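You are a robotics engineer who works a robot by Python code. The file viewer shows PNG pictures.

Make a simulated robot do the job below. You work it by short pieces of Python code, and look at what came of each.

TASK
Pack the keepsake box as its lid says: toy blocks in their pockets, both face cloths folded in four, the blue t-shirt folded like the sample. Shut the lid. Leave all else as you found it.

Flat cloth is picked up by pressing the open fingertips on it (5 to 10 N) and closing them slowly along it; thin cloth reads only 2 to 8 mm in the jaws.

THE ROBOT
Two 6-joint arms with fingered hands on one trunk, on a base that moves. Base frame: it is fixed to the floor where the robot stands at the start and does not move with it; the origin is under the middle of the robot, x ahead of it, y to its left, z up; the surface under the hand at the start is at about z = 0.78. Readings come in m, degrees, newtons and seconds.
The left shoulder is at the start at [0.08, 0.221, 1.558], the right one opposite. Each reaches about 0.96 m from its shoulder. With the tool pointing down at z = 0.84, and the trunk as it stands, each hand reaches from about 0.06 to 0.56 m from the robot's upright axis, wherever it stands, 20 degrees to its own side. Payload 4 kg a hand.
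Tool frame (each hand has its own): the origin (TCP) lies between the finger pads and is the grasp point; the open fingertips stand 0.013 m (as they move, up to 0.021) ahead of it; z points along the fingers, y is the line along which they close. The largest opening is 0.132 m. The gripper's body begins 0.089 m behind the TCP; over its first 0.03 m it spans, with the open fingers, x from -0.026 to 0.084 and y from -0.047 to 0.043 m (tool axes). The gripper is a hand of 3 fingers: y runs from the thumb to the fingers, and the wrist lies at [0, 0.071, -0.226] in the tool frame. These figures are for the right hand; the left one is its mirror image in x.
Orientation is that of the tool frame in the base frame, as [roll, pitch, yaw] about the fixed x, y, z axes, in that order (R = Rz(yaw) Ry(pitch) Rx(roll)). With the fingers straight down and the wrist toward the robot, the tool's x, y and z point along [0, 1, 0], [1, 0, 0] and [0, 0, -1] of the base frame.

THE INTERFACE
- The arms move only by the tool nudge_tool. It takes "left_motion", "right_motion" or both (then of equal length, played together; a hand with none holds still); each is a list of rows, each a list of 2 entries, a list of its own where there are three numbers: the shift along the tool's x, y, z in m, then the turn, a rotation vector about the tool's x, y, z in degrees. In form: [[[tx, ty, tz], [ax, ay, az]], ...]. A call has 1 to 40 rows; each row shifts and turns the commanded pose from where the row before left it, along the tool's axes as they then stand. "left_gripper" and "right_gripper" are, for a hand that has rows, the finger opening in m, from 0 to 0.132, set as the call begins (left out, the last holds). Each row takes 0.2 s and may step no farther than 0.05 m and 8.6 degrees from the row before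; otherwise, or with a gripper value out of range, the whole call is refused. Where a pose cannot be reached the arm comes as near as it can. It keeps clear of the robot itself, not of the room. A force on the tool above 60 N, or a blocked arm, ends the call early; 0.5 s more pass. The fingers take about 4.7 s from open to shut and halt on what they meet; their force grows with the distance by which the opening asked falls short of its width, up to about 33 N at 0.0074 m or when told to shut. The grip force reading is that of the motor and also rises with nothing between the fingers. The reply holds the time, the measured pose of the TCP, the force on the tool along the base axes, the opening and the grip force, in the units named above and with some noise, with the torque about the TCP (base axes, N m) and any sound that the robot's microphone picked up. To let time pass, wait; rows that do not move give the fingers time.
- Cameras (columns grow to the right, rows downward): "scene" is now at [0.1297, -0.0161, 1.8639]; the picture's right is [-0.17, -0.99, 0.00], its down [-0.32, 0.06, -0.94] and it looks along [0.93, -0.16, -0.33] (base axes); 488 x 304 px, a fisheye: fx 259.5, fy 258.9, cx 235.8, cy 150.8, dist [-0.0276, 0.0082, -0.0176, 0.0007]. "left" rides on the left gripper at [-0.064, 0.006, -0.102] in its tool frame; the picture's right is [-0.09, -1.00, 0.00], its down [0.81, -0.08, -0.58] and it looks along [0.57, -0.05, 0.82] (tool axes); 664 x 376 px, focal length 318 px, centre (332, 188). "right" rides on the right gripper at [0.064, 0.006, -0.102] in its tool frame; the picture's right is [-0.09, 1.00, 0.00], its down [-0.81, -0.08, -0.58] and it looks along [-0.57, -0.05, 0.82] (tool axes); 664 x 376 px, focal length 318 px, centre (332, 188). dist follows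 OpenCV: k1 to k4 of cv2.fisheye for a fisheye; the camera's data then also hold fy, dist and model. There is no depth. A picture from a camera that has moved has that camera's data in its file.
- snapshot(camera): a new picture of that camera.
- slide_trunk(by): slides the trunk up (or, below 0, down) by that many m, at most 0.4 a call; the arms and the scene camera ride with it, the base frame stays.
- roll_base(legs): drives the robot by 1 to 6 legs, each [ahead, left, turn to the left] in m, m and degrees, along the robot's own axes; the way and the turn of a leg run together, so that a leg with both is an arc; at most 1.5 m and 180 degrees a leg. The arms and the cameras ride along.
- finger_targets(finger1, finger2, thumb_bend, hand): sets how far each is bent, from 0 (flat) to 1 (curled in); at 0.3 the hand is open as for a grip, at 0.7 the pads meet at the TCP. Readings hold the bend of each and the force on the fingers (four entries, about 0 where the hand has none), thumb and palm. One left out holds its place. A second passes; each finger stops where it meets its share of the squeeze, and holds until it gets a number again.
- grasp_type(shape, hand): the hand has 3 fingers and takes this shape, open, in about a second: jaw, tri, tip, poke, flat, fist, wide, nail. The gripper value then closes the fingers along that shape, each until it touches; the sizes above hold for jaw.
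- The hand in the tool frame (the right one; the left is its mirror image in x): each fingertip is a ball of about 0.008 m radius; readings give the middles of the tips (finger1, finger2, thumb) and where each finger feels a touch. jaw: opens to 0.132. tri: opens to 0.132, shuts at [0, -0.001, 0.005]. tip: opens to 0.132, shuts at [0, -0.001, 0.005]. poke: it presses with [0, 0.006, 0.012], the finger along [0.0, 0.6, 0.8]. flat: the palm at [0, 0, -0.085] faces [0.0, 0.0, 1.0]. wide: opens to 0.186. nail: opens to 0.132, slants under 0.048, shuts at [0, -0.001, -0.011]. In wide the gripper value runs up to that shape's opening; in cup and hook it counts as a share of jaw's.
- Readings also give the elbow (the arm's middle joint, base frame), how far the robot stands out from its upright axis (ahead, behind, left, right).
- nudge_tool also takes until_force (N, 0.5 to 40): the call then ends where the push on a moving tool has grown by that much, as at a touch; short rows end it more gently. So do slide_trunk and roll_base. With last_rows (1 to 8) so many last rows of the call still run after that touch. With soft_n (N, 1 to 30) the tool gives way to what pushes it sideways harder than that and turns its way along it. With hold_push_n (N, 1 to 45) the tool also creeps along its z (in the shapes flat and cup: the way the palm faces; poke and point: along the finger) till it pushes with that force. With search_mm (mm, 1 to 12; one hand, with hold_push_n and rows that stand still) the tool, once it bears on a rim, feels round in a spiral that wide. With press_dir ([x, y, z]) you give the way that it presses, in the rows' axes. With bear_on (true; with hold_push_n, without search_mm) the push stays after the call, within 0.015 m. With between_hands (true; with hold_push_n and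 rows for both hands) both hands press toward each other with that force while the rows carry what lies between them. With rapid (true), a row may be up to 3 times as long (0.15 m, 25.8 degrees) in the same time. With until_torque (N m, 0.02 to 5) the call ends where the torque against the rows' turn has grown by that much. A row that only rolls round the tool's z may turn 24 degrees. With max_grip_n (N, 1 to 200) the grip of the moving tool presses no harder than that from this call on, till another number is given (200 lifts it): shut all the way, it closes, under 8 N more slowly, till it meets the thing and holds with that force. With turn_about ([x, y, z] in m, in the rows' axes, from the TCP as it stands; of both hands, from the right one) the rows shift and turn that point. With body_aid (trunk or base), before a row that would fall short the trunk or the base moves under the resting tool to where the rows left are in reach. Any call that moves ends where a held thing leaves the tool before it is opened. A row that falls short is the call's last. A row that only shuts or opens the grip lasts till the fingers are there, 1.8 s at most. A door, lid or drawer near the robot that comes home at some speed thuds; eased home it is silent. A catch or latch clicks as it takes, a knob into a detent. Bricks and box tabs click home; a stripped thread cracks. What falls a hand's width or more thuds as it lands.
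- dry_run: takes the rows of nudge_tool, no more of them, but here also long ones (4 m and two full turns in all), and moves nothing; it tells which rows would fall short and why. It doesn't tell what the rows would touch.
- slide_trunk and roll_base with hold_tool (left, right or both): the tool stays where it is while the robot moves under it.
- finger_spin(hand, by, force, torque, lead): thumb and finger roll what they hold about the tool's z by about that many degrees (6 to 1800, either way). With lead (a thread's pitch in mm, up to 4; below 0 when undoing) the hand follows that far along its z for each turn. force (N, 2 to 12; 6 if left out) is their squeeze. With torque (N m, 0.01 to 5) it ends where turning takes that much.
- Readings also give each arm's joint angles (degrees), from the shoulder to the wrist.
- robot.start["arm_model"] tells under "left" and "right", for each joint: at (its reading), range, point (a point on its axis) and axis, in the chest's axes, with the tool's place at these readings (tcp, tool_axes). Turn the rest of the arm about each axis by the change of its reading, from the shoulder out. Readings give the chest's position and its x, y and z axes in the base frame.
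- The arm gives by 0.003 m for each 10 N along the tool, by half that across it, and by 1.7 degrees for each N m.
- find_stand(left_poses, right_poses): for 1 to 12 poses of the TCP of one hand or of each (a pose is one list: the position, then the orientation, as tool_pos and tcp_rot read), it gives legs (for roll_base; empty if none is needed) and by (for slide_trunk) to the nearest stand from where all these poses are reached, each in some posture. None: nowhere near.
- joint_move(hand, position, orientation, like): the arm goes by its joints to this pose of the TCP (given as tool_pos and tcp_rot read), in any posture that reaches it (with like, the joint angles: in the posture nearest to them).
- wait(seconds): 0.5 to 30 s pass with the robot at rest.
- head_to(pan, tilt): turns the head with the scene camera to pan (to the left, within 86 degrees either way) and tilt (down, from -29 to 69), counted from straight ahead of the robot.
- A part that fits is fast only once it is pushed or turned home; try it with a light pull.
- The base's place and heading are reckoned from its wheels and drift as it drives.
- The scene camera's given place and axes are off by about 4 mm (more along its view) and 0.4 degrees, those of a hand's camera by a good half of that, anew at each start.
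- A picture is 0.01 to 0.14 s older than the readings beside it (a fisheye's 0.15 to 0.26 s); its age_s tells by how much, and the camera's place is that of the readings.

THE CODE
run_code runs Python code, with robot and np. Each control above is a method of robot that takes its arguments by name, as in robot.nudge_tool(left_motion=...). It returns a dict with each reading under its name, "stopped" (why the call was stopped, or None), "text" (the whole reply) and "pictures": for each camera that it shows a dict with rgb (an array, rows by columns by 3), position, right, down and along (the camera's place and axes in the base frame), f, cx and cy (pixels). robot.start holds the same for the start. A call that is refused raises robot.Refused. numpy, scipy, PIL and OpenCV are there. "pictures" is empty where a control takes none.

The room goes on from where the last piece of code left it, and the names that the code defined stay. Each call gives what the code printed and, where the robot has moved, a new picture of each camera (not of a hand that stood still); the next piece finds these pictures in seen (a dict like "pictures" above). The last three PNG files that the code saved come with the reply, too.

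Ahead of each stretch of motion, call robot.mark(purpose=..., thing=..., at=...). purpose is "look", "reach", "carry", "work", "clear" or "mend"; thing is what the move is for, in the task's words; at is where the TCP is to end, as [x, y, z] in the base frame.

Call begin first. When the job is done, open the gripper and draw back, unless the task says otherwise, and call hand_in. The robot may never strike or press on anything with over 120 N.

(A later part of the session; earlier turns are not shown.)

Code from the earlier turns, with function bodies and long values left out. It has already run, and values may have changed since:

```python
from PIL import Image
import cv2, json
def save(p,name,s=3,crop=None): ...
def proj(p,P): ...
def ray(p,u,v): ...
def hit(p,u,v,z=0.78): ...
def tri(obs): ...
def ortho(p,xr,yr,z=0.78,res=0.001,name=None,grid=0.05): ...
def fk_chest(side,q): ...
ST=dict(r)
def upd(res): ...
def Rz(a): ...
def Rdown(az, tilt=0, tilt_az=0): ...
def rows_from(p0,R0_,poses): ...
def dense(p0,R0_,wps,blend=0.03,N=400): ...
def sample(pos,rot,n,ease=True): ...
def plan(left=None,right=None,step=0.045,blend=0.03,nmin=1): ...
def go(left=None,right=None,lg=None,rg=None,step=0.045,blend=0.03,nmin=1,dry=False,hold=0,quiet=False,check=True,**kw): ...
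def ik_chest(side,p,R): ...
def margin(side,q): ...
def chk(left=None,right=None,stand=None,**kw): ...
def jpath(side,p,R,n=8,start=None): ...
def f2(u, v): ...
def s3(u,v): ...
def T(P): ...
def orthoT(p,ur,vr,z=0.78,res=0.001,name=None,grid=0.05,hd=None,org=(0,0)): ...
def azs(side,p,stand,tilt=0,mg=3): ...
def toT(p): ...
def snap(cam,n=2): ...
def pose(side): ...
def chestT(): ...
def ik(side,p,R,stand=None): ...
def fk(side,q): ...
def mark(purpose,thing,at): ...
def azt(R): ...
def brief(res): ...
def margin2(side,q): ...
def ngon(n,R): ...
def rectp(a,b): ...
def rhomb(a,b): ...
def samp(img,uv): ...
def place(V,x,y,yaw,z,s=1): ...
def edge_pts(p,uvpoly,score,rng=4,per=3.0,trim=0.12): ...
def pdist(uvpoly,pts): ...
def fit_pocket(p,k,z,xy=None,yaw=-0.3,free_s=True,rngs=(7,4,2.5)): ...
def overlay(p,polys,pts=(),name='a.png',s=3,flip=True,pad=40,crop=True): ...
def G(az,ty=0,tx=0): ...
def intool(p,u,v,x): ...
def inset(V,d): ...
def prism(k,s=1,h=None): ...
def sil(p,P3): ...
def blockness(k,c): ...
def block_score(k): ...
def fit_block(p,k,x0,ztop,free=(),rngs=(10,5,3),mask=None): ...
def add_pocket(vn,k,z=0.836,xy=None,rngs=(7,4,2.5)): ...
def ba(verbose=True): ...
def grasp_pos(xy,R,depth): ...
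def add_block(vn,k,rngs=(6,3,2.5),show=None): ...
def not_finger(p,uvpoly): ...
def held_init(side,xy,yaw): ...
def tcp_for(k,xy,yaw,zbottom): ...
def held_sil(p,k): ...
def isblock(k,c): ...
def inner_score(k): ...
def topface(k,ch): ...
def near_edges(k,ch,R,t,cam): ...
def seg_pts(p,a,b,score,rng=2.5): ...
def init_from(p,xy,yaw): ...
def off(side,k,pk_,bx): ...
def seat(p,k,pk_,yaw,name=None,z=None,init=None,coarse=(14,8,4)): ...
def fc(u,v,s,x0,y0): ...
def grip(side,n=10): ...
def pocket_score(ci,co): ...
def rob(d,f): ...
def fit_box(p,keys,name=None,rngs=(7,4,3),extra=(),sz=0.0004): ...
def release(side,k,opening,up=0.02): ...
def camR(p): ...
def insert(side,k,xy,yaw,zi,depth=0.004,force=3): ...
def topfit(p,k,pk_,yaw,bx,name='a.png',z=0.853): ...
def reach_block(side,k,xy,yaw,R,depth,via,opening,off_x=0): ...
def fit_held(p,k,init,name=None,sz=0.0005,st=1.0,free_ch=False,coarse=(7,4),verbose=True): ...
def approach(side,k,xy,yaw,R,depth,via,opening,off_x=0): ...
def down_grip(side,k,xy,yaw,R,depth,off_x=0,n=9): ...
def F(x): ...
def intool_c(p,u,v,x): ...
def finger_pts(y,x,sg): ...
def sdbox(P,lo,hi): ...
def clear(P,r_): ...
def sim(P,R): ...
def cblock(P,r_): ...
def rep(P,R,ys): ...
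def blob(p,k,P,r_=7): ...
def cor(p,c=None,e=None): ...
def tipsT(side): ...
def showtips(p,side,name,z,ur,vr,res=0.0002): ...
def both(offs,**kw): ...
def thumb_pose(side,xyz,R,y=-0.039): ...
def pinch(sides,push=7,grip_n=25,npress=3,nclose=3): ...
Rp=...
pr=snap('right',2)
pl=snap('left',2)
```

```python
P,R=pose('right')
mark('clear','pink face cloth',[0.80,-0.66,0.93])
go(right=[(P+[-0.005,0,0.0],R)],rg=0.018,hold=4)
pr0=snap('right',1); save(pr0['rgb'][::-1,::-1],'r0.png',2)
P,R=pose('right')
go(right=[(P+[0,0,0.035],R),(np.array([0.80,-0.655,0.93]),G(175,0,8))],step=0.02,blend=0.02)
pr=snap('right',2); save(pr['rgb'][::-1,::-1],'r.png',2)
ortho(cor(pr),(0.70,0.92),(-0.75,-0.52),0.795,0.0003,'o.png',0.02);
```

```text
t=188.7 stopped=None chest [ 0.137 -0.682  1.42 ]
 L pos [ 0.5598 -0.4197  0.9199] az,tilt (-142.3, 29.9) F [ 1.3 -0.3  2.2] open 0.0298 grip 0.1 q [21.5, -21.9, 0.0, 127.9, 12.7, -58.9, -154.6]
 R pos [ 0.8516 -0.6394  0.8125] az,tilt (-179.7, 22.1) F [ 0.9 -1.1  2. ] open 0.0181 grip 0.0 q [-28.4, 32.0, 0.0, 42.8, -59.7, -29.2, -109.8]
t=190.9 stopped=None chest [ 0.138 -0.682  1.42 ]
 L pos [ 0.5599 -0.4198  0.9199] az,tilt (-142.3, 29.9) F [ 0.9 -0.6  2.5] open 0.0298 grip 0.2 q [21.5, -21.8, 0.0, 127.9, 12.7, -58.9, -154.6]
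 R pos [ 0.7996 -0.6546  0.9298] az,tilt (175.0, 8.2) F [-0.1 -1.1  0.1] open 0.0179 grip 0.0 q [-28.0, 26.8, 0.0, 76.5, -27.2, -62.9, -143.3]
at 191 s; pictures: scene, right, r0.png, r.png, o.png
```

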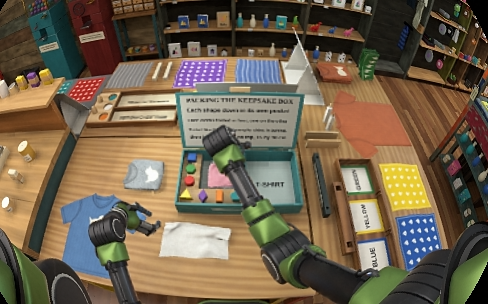

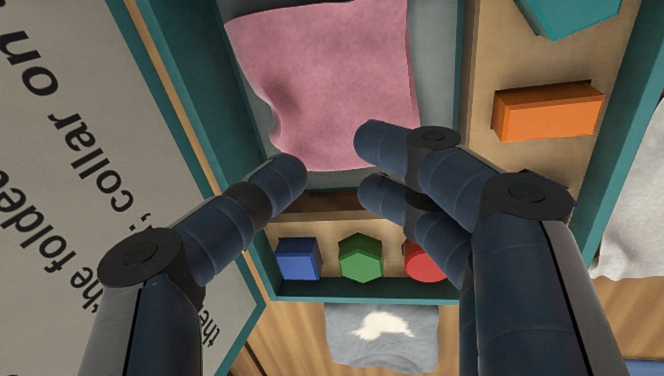

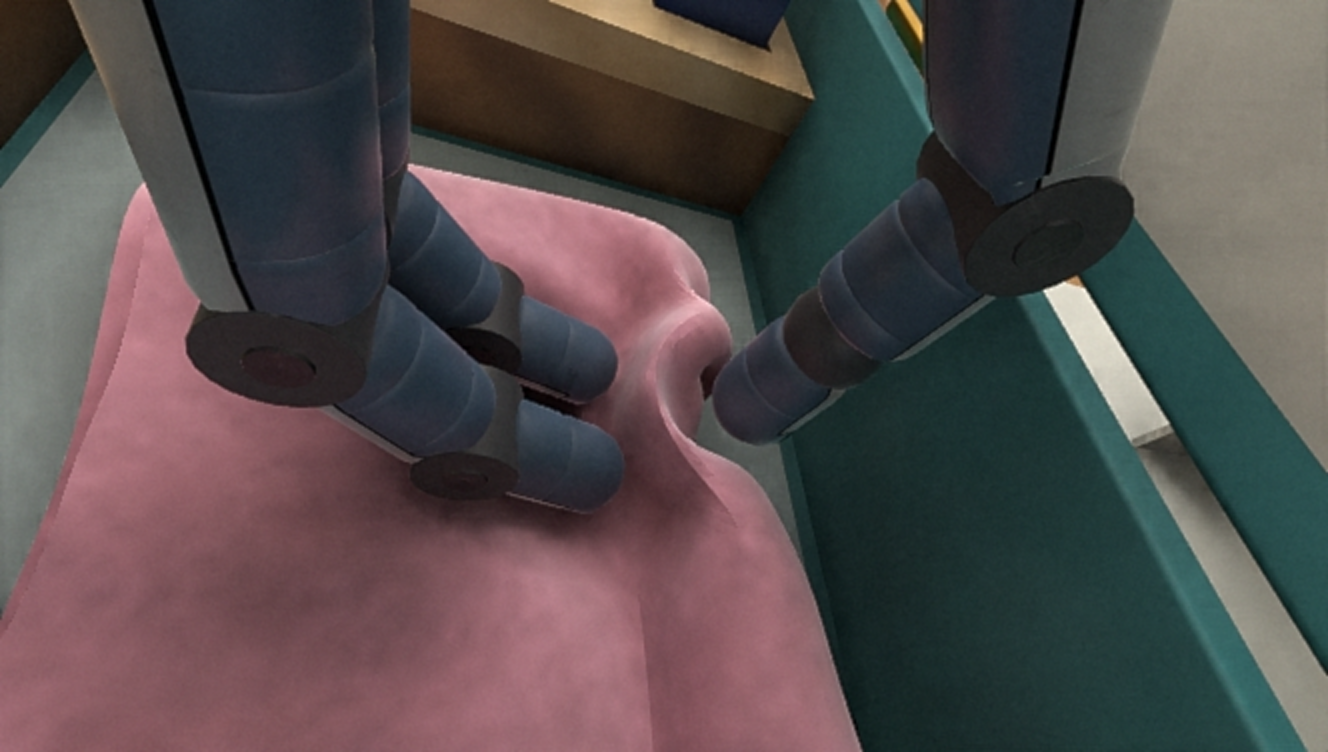

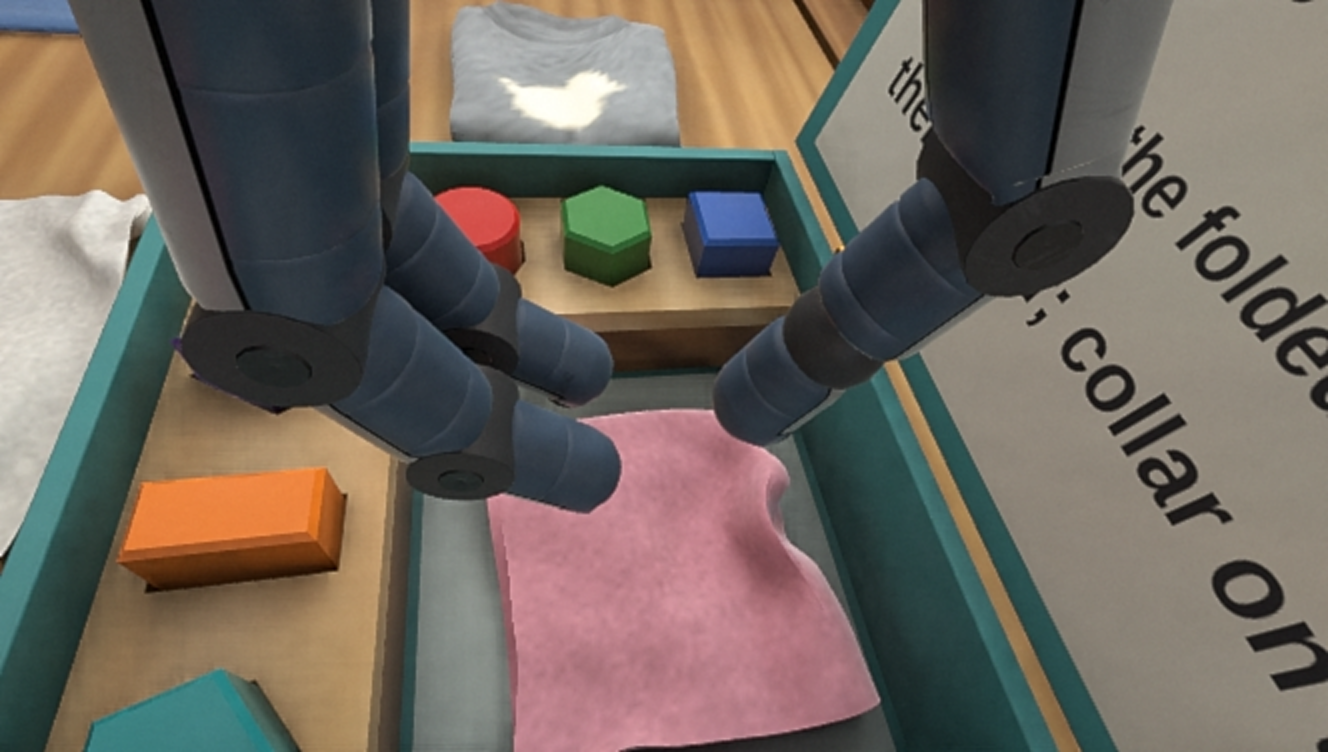

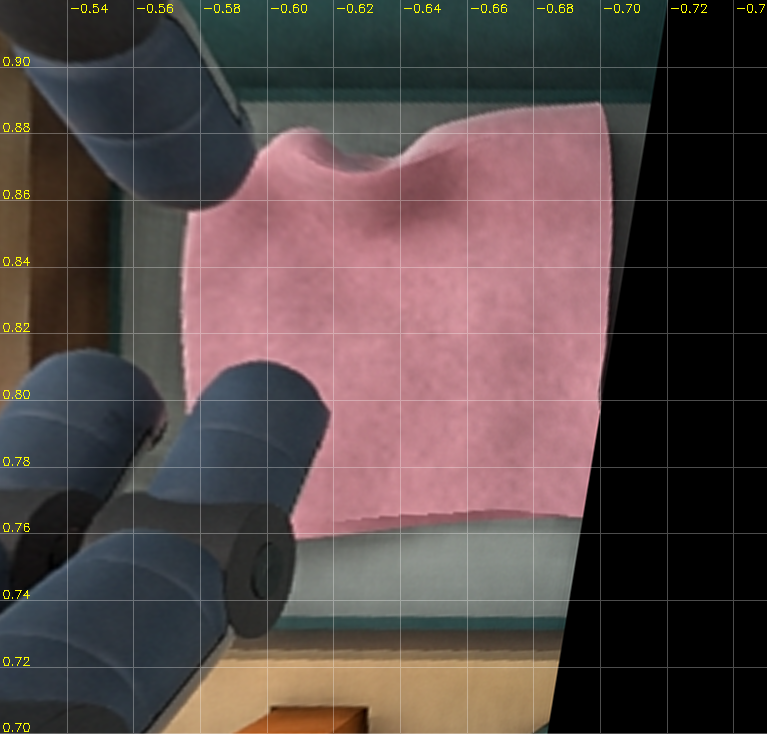

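```python
ps=snap('scene',3); ortho(cor(ps),(0.40,0.68),(-0.75,-0.35),0.785,0.0004,'o.png',0.02);
pl=snap('left',2); ortho(cor(pl),(0.40,0.68),(-0.75,-0.35),0.785,0.0004,'o2.png',0.02);
for cz in (1.42,1.48,1.54):
    st=(0.137,-0.682,0.5,cz); out=[]
    for side,p,Rr in [('left',(0.48,-0.445,0.796),G(-165)),('left',(0.60,-0.445,0.92),G(-165)),('left',(0.48,-0.445,0.83),G(-172)),('right',(0.48,-0.64,0.796),G(170)),('right',(0.60,-0.64,0.92),G(170)),
                      ('right',(0.555,-0.54,0.796),G(90)),('right',(0.555,-0.54,0.90),G(95)),('left',(0.555,-0.54,0.796),G(-90)),('left',(0.555,-0.54,0.90),G(-95)),('left',(0.555,-0.54,0.90),G(-95,10)),('left',(0.851,-0.639,0.82),G(-180,0,22)),('left',(0.65,-0.639,0.96),G(-180))]:
        q=ik(side,p,Rr,st); out.append(None if q is None else (int(margin(side,q)),int(q[5]),int(q[6])))
    print(cz,out)
```

```text
1.42 [(12, -50, -159), (6, -74, -165), (0, -53, -172), (39, -75, -111), (30, -84, -133), (3, -111, -41), (-11, -126, -56), (8, -106, -72), (-2, -117, -88), (4, -110, -80), (41, -26, -130), (14, -81, -157)]
1.48 [(16, -40, -155), (8, -64, -163), (1, -44, -170), (47, -67, -105), (38, -76, -128), (19, -95, -33), (-2, -117, -50), (16, -98, -66), (5, -109, -81), (11, -103, -73), (31, -18, -95), (17, -72, -154)]
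1.54 [(20, -31, -151), (11, -54, -160), (2, -35, -169), (53, -59, -97), (47, -67, -123), None, (7, -107, -44), (25, -89, -59), (13, -101, -75), (19, -95, -67), None, (20, -63, -151)]
at 191 s; pictures: o.png, o2.png
```

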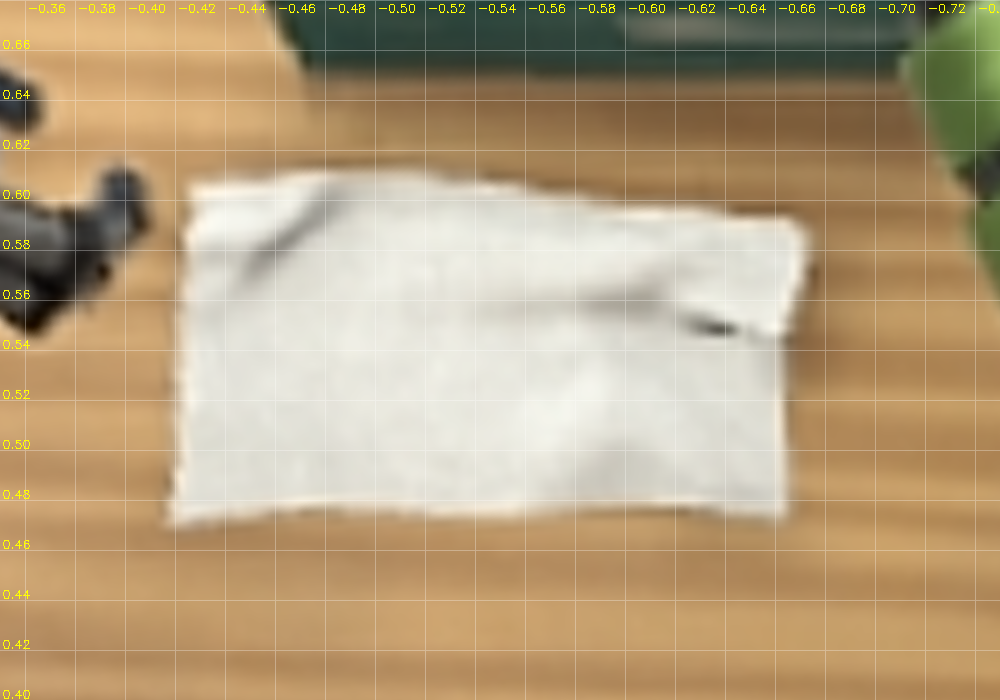

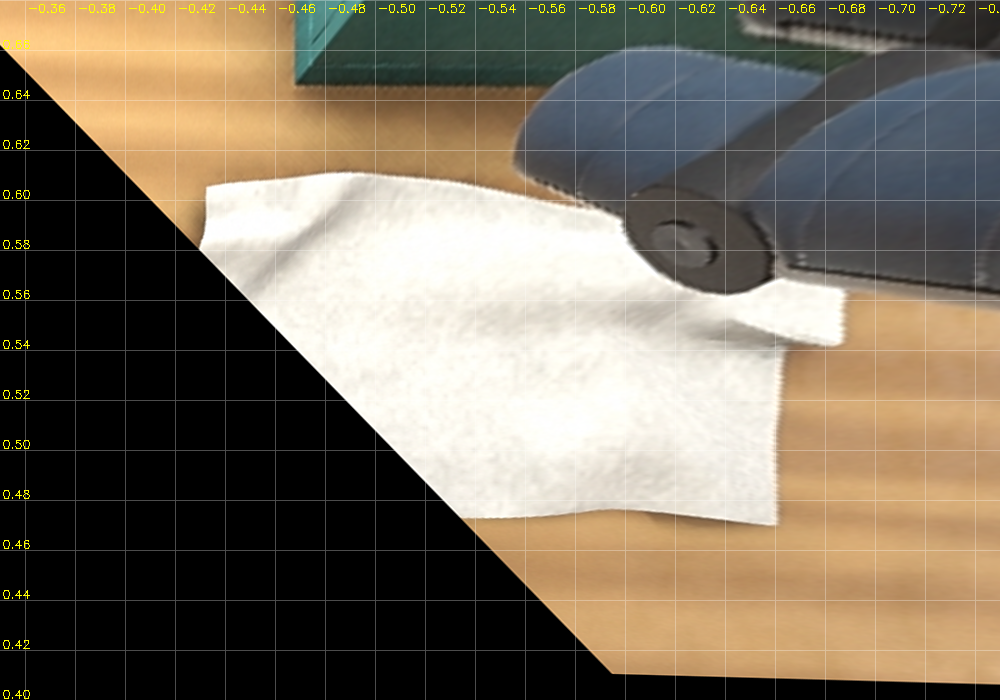

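```python
Lp=[(np.array([0.475,-0.425,0.84]),G(-164))]
Rp=[(np.array([0.62,-0.66,0.92]),G(172)),(np.array([0.478,-0.66,0.84]),G(168))]
chk(Lp,Rp)
mark('reach','white face cloth',Rp[-1][0])
go(Lp,Rp,lg=0.018,rg=0.018,step=0.04)
pr=snap('right',2); save(pr['rgb'][::-1,::-1],'r.png',2)
pl=snap('left',2); save(pl['rgb'][::-1,::-1],'l.png',2)
```

```text
left margins [16, 13, 11, 9, 7, 6, 5, 5, 5] end [   5.  -29.    0.  124.   -9.  -56. -166.]
right margins [28, 29, 30, 32, 33, 33, 33, 33, 33] end [ -52.   -9.    0.  109.  -36.  -82. -116.]
Traceback (most recent call last):
  File "code102", line 6, in <module>
    go(Lp,Rp,lg=0.018,rg=0.018,step=0.04)
    ~~^^^^^^^^^^^^^^^^^^^^^^^^^^^^^^^^^^^
  File "code5", line 71, in go
    if 'every row is in reach' not in t: raise RuntimeError(t)
                                         ^^^^^^^^^^^^^^^^^^^^^
RuntimeError: left hand would fall short: row 3, 4, 5, 6, 7, 8, 9, 10 (row 3: the arm would meet the robot's body; short by 0.013 m and 4.0 degrees; another posture of the arm reaches the last pose; with body_aid the robot looks for a place from which the rows are in reach)
left fingertips at the last pose, as now bent (base frame): [[0.559, -0.256, 0.835], [0.573, -0.275, 0.836], [0.605, -0.239, 0.836]]
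right fingertips at the last pose, as now bent (base frame): [[0.647, -0.488, 0.836], [0.644, -0.464, 0.836], [0.68, -0.472, 0.837]]
at 191 s; pictures: scene
```

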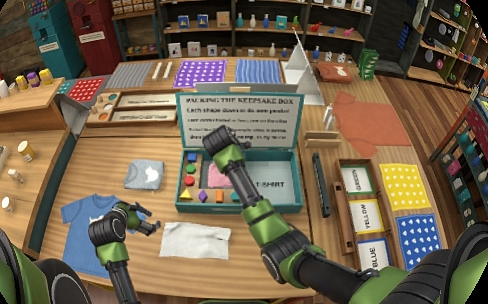

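```python
mark('reach','white face cloth',Rp[-1][0])
res=upd(robot.slide_trunk(by=0.11,hold_tool='left')); brief(res)
Lp=[(np.array([0.475,-0.425,0.84]),G(-164))]
Rp=[(np.array([0.478,-0.66,0.84]),G(168))]
chk(Lp,Rp)
go(Lp,Rp,lg=0.018,rg=0.018,step=0.04)
pr=snap('right',2); save(pr['rgb'][::-1,::-1],'r.png',2)
pl=snap('left',2); save(pl['rgb'][::-1,::-1],'l.png',2)
```

```text
t=193.2 stopped=None chest [ 0.138 -0.682  1.53 ]
 L pos [ 0.5602 -0.4191  0.9196] az,tilt (-142.3, 29.9) F [ 1.1 -0.4  1.4] open 0.0298 grip 0.0 q [21.6, -21.9, 0.0, 109.5, 16.8, -41.1, -161.0]
 R pos [ 0.7999 -0.6549  1.0389] az,tilt (175.0, 8.1) F [-0.6 -0.9 -1. ] open 0.0179 grip 0.0 q [-27.9, 26.8, 0.0, 76.3, -27.2, -62.7, -143.2]
left margins [11, 9, 8, 7, 6, 6, 7, 8, 9, 9] end [   5.  -26.    0.  103.  -12.  -39. -162.]
right margins [29, 32, 35, 39, 43, 48, 48, 48, 48, 47] end [ -52.   -7.    0.   89.  -39.  -67. -104.]
Traceback (most recent call last):
  File "code103", line 7, in <module>
    go(Lp,Rp,lg=0.018,rg=0.018,step=0.04)
    ~~^^^^^^^^^^^^^^^^^^^^^^^^^^^^^^^^^^^
  File "code5", line 71, in go
    if 'every row is in reach' not in t: raise RuntimeError(t)
                                         ^^^^^^^^^^^^^^^^^^^^^
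RuntimeError: left hand would fall short: row 3, 4, 5, 6, 7 (row 3: the arm would meet the robot's body; short by 0.005 m and 1.0 degrees; another posture of the arm reaches the last pose; with body_aid the robot looks for a place from which the rows are in reach)
left fingertips at the last pose, as now bent (base frame): [[0.559, -0.256, 0.836], [0.573, -0.276, 0.836], [0.605, -0.24, 0.837]]
right fingertips at the last pose, as now bent (base frame): [[0.646, -0.488, 0.837], [0.643, -0.464, 0.837], [0.679, -0.472, 0.838]]
at 193 s; pictures: scene, right
```

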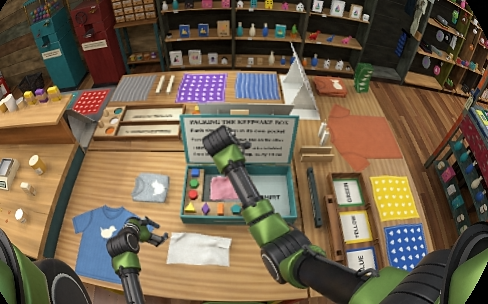

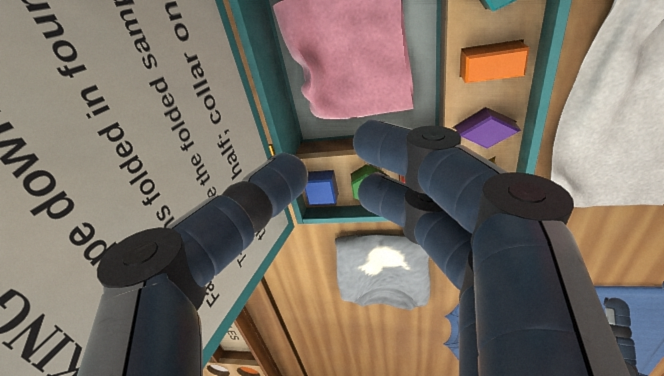

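```python
Lp=[(np.array([0.545,-0.43,0.89]),G(-156,3)),(np.array([0.475,-0.425,0.84]),G(-164))]
chk(Lp,Rp)
go(Lp,Rp,lg=0.018,rg=0.018,step=0.04)
pr=snap('right',2); save(pr['rgb'][::-1,::-1],'r.png',2)
pl=snap('left',2); save(pl['rgb'][::-1,::-1],'l.png',2)
```

```text
left margins [12, 14, 16, 17, 18, 19, 17, 14, 11, 9] end [   5.  -26.    0.  103.  -12.  -39. -162.]
right margins [29, 32, 35, 39, 43, 48, 48, 48, 48, 47] end [ -52.   -7.    0.   89.  -39.  -67. -104.]
t=196.1 stopped=None chest [ 0.136 -0.682  1.53 ]
 L pos [ 0.4743 -0.426   0.8406] az,tilt (-164.1, 0.0) F [-0.3 -0.4  0.5] open 0.0182 grip 0.0 q [4.6, -26.6, 0.0, 104.0, -11.5, -38.5, -162.4]
 R pos [ 0.477  -0.66    0.8419] az,tilt (168.0, 0.1) F [ 0.7 -1.  -0.4] open 0.0179 grip 0.0 q [-53.2, -7.6, 0.0, 89.5, -39.0, -68.1, -104.1]
at 196 s; pictures: scene, right, left, r.png, l.png
```

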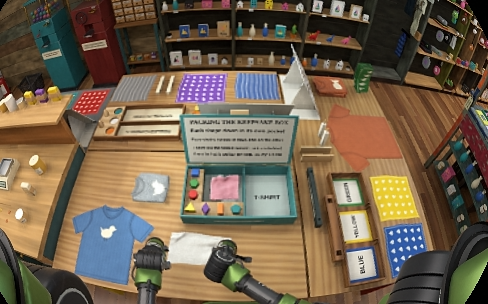

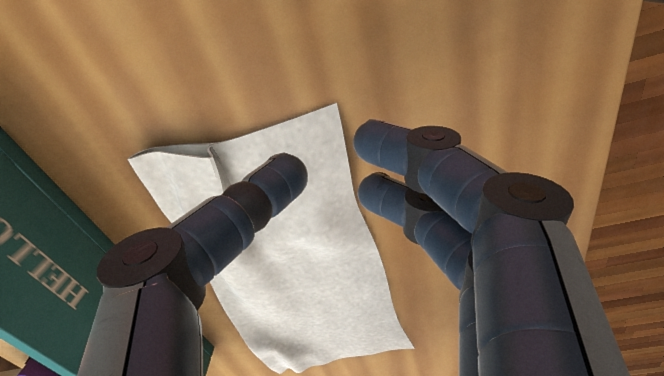

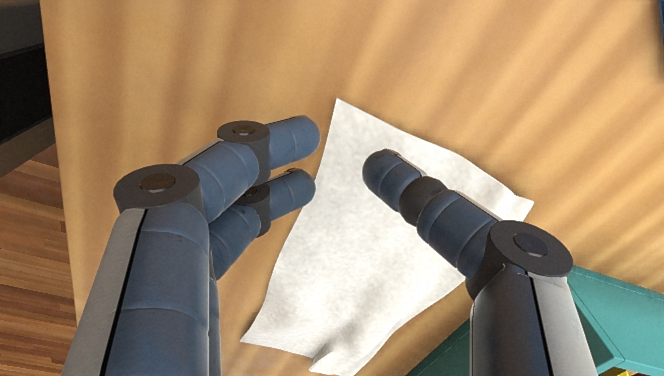

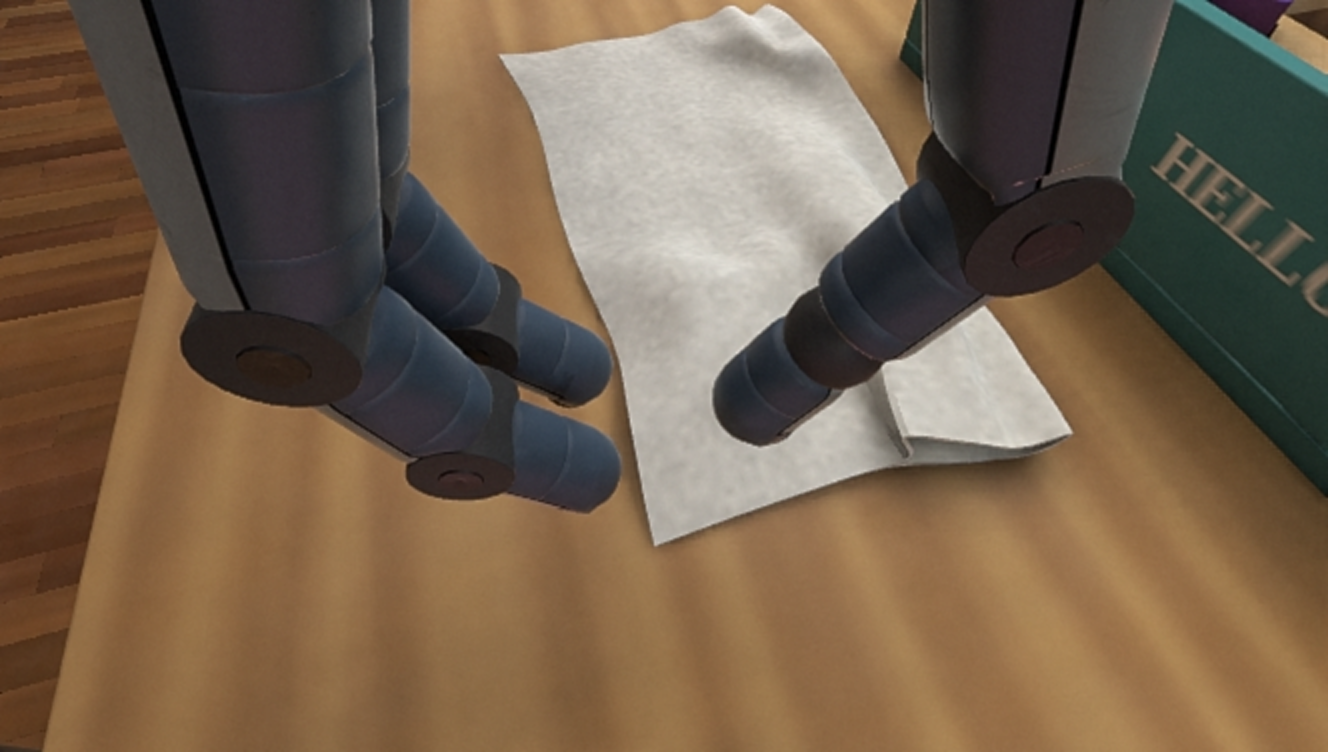

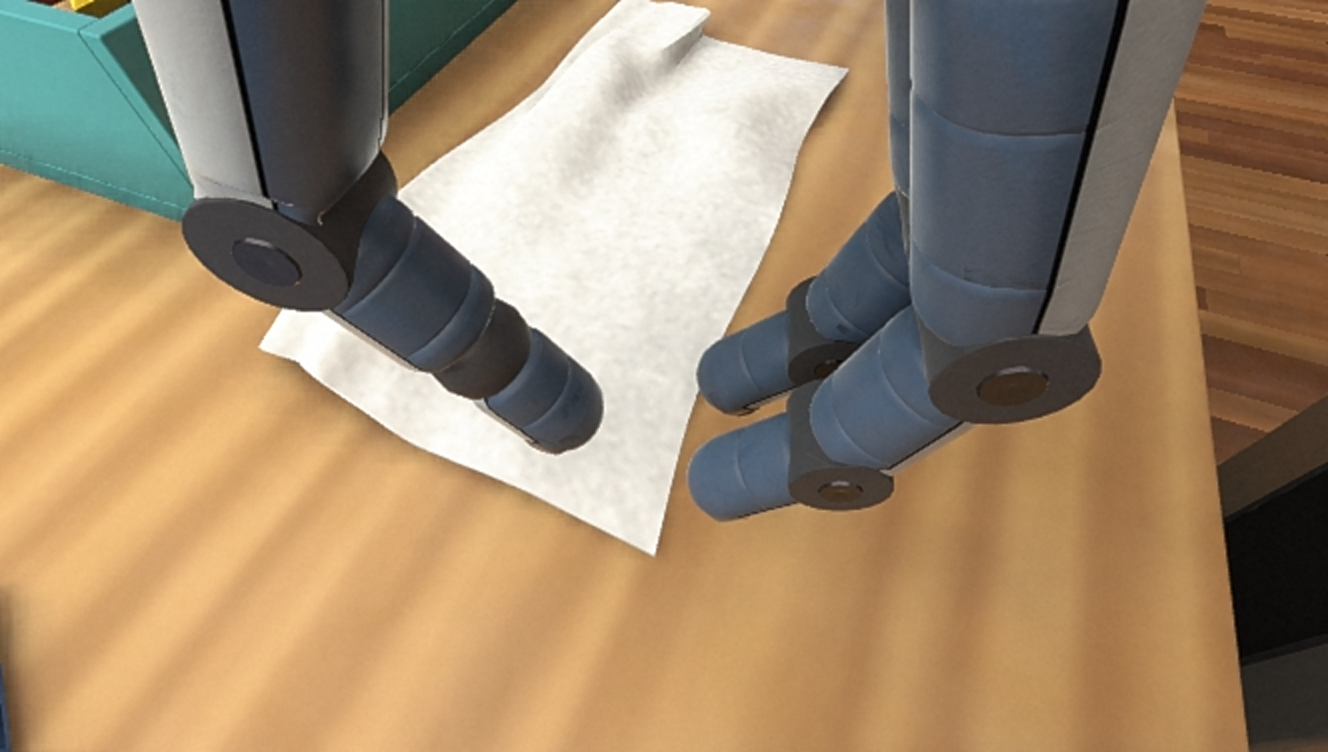

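```python
pr=snap('right',4); pl=snap('left',4)
save(pr['rgb'][::-1,::-1],'r.png',5,(300,150,560,300))
def enh(p,name):
    im=ortho(cor(p),(0.44,0.63),(-0.69,-0.39),0.785,0.0003,None,0)
    g=cv2.GaussianBlur(im.astype(np.float32),(0,0),4)[...,2]
    m=np.median(g[200:450,200:800]); o=np.clip((g-m)*6+128,0,255).astype(np.uint8)
    o=np.stack([o]*3,-1)
    for u in np.arange(0.44,0.63,0.02):
        i=int((0.63-u)/0.0003); cv2.line(o,(0,i),(25,i),(255,255,0),1); cv2.putText(o,'%.2f'%u,(2,i-2),0,0.4,(255,255,0),1)
    for v in np.arange(-0.68,-0.39,0.02):
        j=int((-0.39-v)/0.0003); cv2.line(o,(j,0),(j,25),(255,255,0),1); cv2.putText(o,'%.2f'%v,(j+2,12),0,0.4,(255,255,0),1)
    Image.fromarray(o).save(name)
enh(pr,'a.png'); enh(pl,'b.png')
print(tri([(cor(pr),*f2(655,545)),(cor(pl),*f2(849,68))]), tri([(cor(pr),*f2(499,55)),(cor(pl),*f2(656,556))]))
print(tri([(cor(pr),*f2(908,452)),(cor(pl),*f2(709,9))]))
```

```text
(array([ 0.47230749, -0.66645249,  0.78310906]), [0.0010109251878635433, 0.0010109251878638436]) (array([ 0.4702595 , -0.41662186,  0.7832517 ]), [0.0010383134039837541, 0.001038313403983868])
(array([ 0.5414176 , -0.66683472,  0.79715127]), [0.00039880397938338535, 0.0003988039793832124])
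at 196 s; pictures: r.png, a.png, b.png
```

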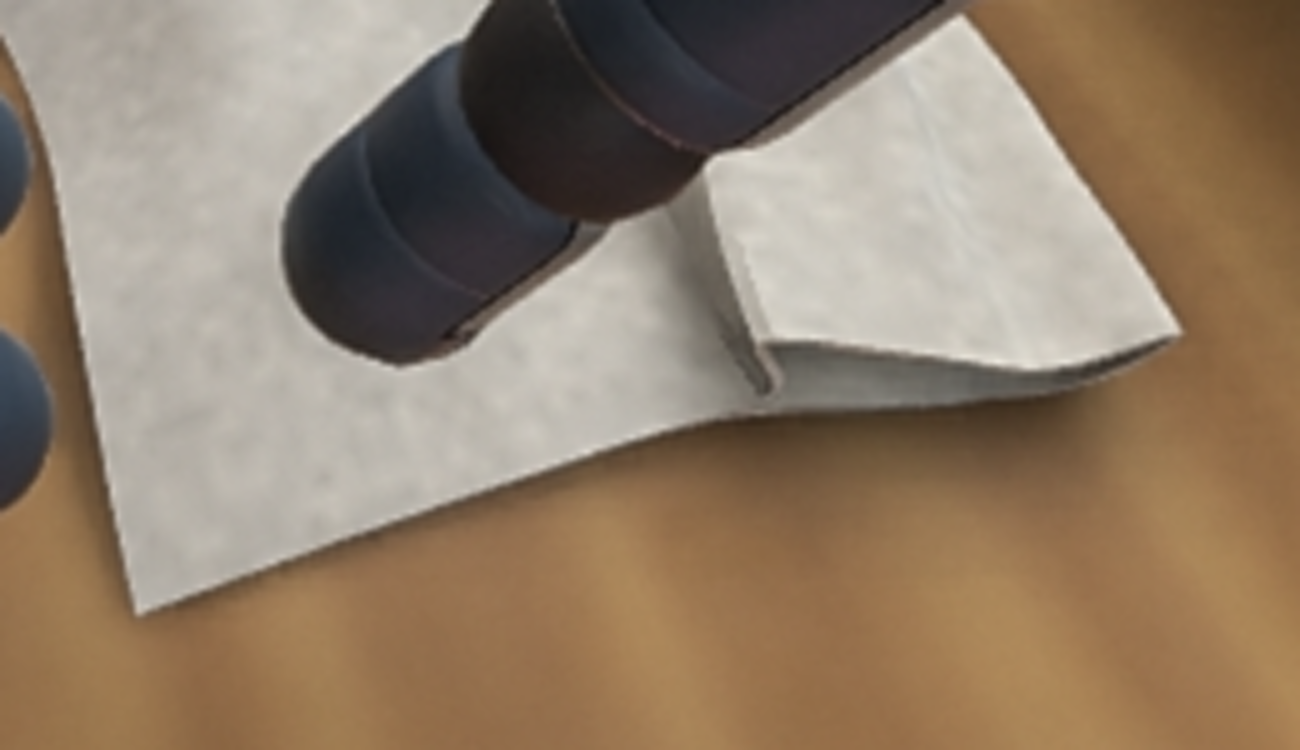

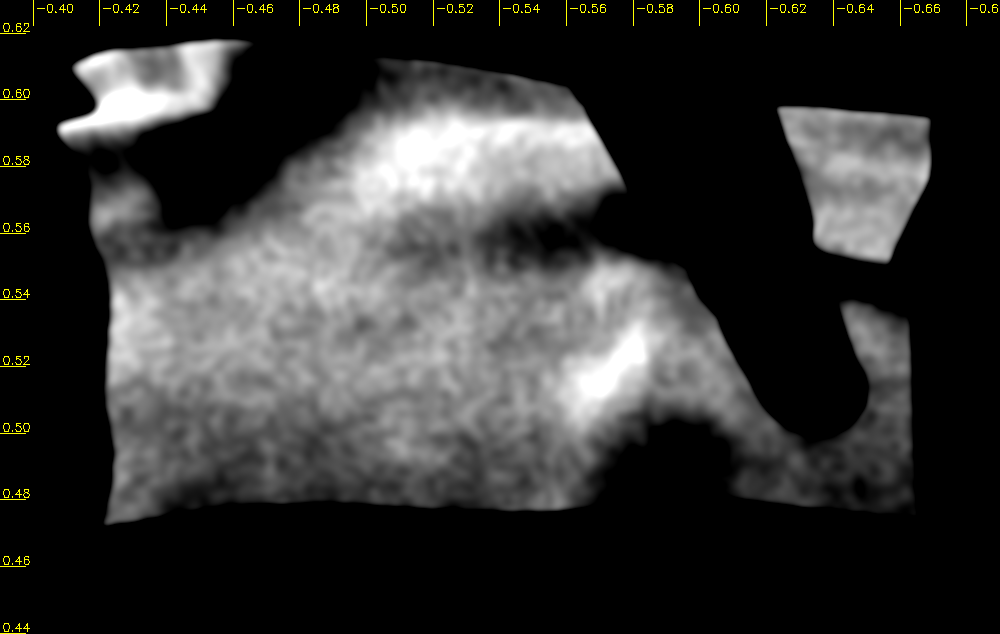

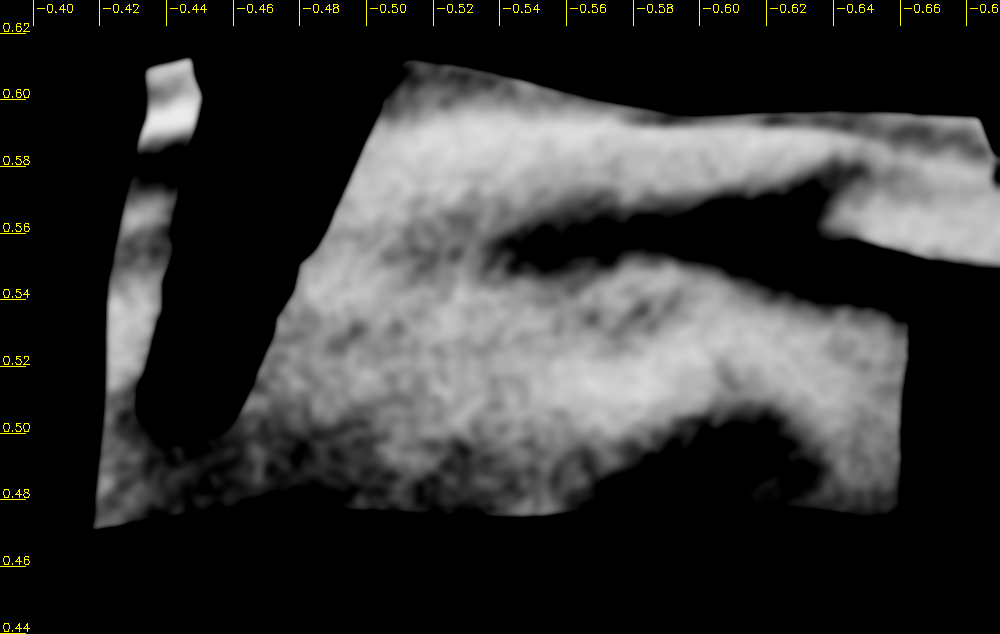

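```python
def fing_pose(xyz,R,y=0.025,z=0.0095): return (np.array(xyz)-R.apply([0,y,z]),R)
RL=G(-168,0,11); RR=G(170,0,11)
Lp=[fing_pose((0.486,-0.447,0.803),RL),fing_pose((0.486,-0.447,0.795),RL)]
Rp=[fing_pose((0.485,-0.640,0.803),RR),fing_pose((0.485,-0.640,0.795),RR)]
chk(Lp,Rp,step=0.02)
mark('mend','white face cloth',Rp[-1][0])
go(Lp,Rp,lg=0.034,rg=0.034,step=0.02,blend=0.004)
print(tipsT('left').round(4),tipsT('right').round(4),ST['left_fingertips'])
pr=snap('right',2); save(pr['rgb'][::-1,::-1],'r.png',2)
pl=snap('left',2); save(pl['rgb'][::-1,::-1],'l.png',2)
```

```text
left margins [12, 17, 24, 27] end [  -1.  -24.    0.   94.  -29.  -22. -144.]
right margins [48, 51, 50, 50] end [-56.  -3.   0.  76. -54. -61. -91.]
t=197.6 stopped=None chest [ 0.136 -0.682  1.53 ]
 L pos [ 0.5084 -0.4424  0.8091] az,tilt (-168.0, 11.0) F [-0.1  0.3  0.1] open 0.0344 grip 0.0 q [-1.4, -24.8, 0.0, 94.1, -29.0, -21.5, -144.2]
 R pos [ 0.5071 -0.6435  0.8091] az,tilt (169.7, 10.9) F [-0.  -0.7 -0.6] open 0.0333 grip 0.0 q [-57.0, -3.3, 0.0, 76.3, -54.3, -61.8, -90.2]
[[ 0.4825 -0.4359  0.7998]
 [ 0.4881 -0.4595  0.7994]
 [ 0.5346 -0.4364  0.8105]] [[ 0.4826 -0.6507  0.7994]
 [ 0.4853 -0.628   0.7997]
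 [ 0.5329 -0.6483  0.8099]] [[-0.0117, 0.0253, 0.0045], [0.0125, 0.0248, 0.0051], [-0.0004, -0.0266, 0.0037]]
at 198 s; pictures: scene, right, left, r.png, l.png
```

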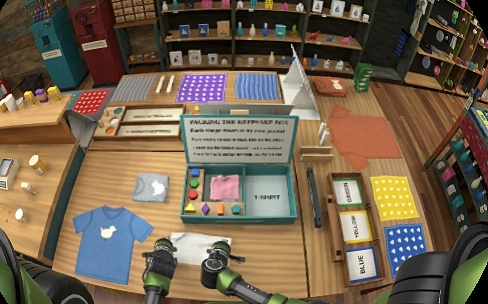

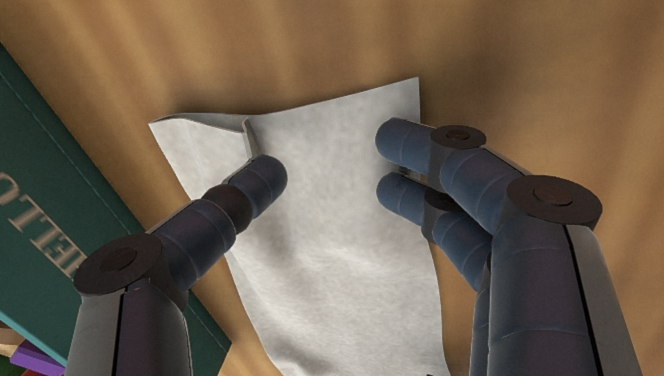

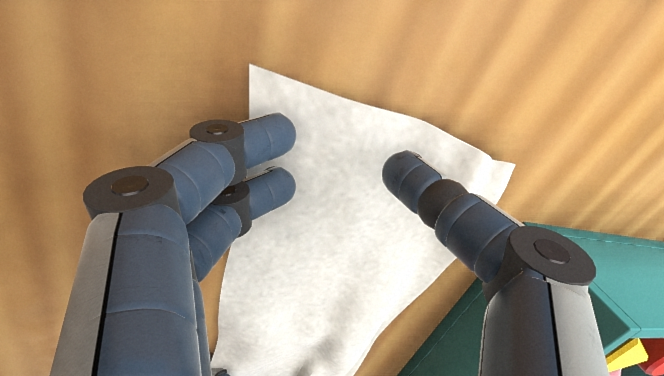

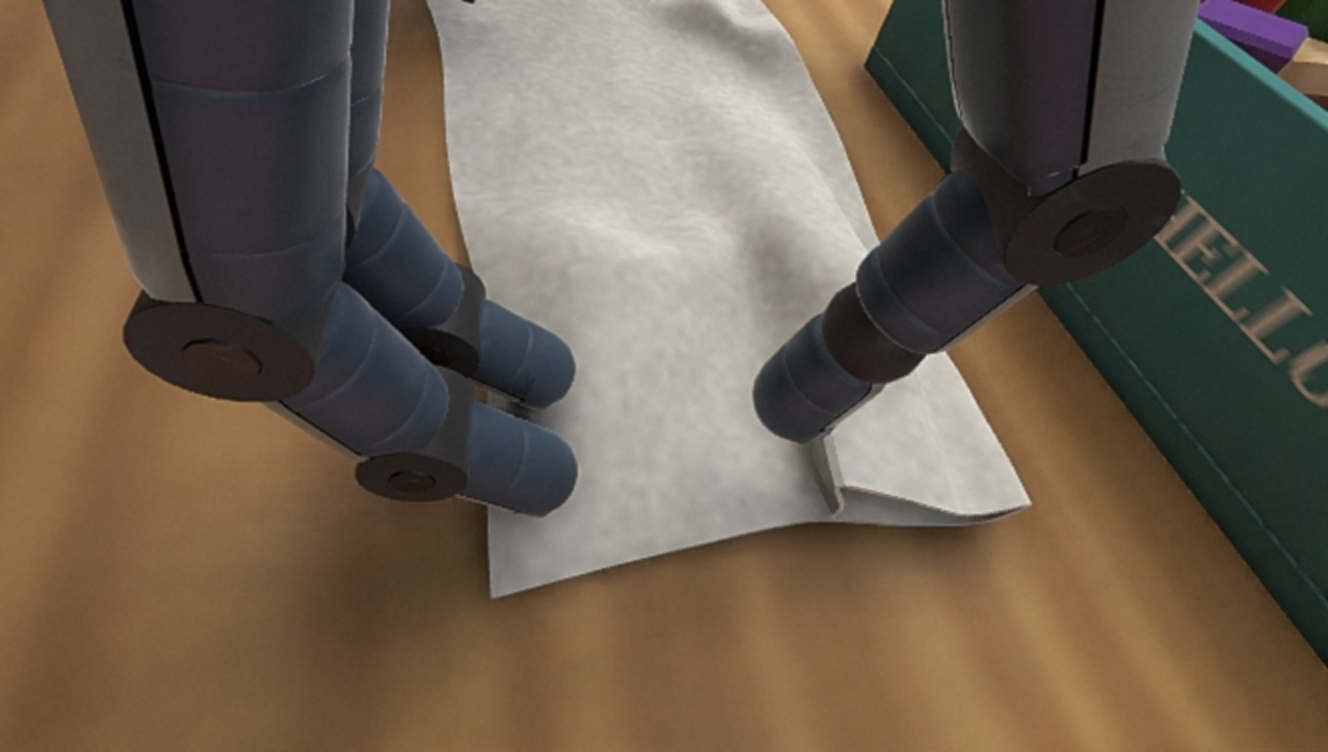

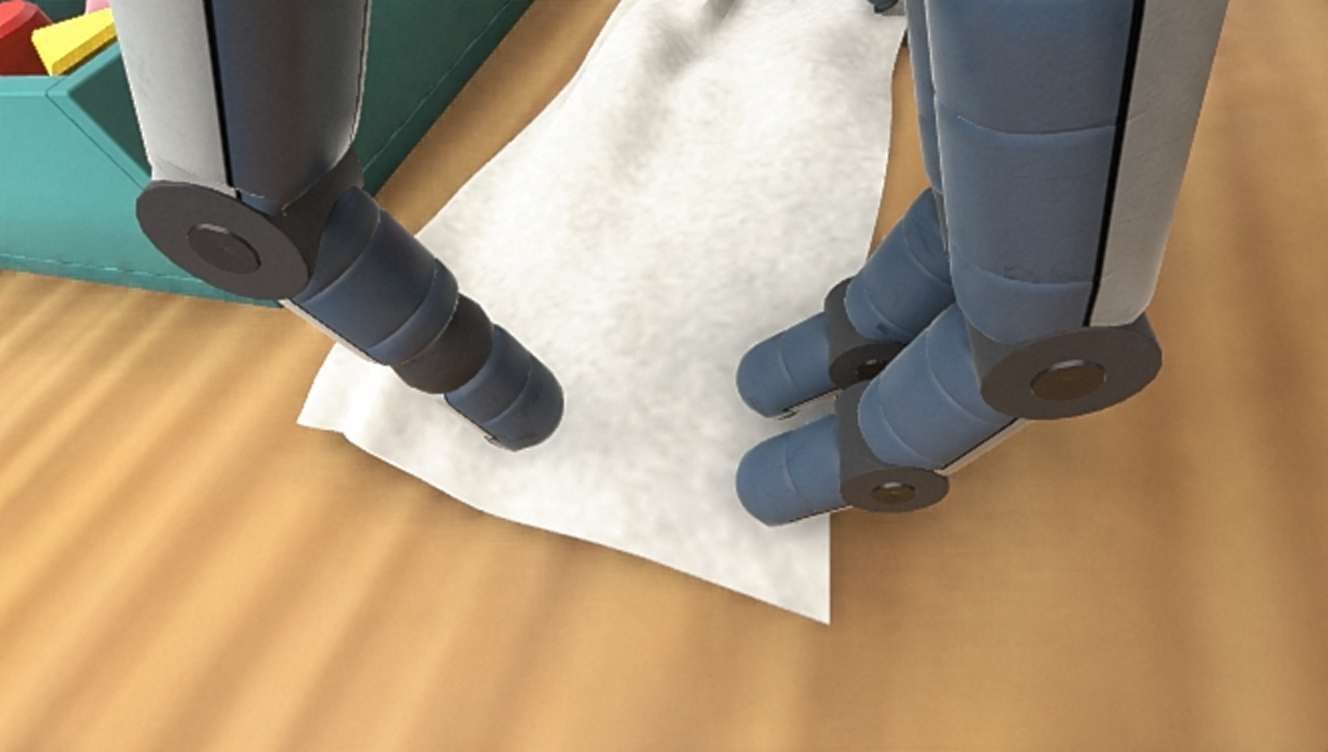

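```python
pr_b,pl_b=pr,pl
offs=[np.array([0,0,-0.006])]*4+[np.array([-0.008*k,0,-0.006]) for k in range(1,6)]
both(offs,hold_push_n=4)
print(tipsT('left').round(4),tipsT('right').round(4))
pr=snap('right',2); save(pr['rgb'][::-1,::-1],'r.png',2)
pl=snap('left',2); save(pl['rgb'][::-1,::-1],'l.png',2)
ps=snap('scene',3); ortho(cor(ps),(0.40,0.68),(-0.75,-0.35),0.785,0.0004,'o.png',0.02);
```

```text
t=200.1 stopped=None chest [ 0.135 -0.683  1.53 ]
 L pos [ 0.4724 -0.443   0.7984] az,tilt (-168.0, 11.1) F [ 3.1  0.4 11. ] open 0.0333 grip 0.2 q [-1.7, -28.8, 0.0, 94.1, -35.5, -18.1, -137.1]
 R pos [ 0.4699 -0.6425  0.7992] az,tilt (169.7, 10.9) F [ 3.4 -1.   9.1] open 0.0338 grip 0.2 q [-62.7, -5.4, 0.0, 76.5, -54.8, -65.1, -84.9]
[[ 0.4494 -0.4357  0.7895]
 [ 0.4543 -0.4586  0.7904]
 [ 0.4985 -0.437   0.7999]] [[ 0.4465 -0.6513  0.7906]
 [ 0.4481 -0.627   0.7898]
 [ 0.4957 -0.6473  0.8   ]]
at 200 s; pictures: scene, right, left, r.png, l.png, o.png
```

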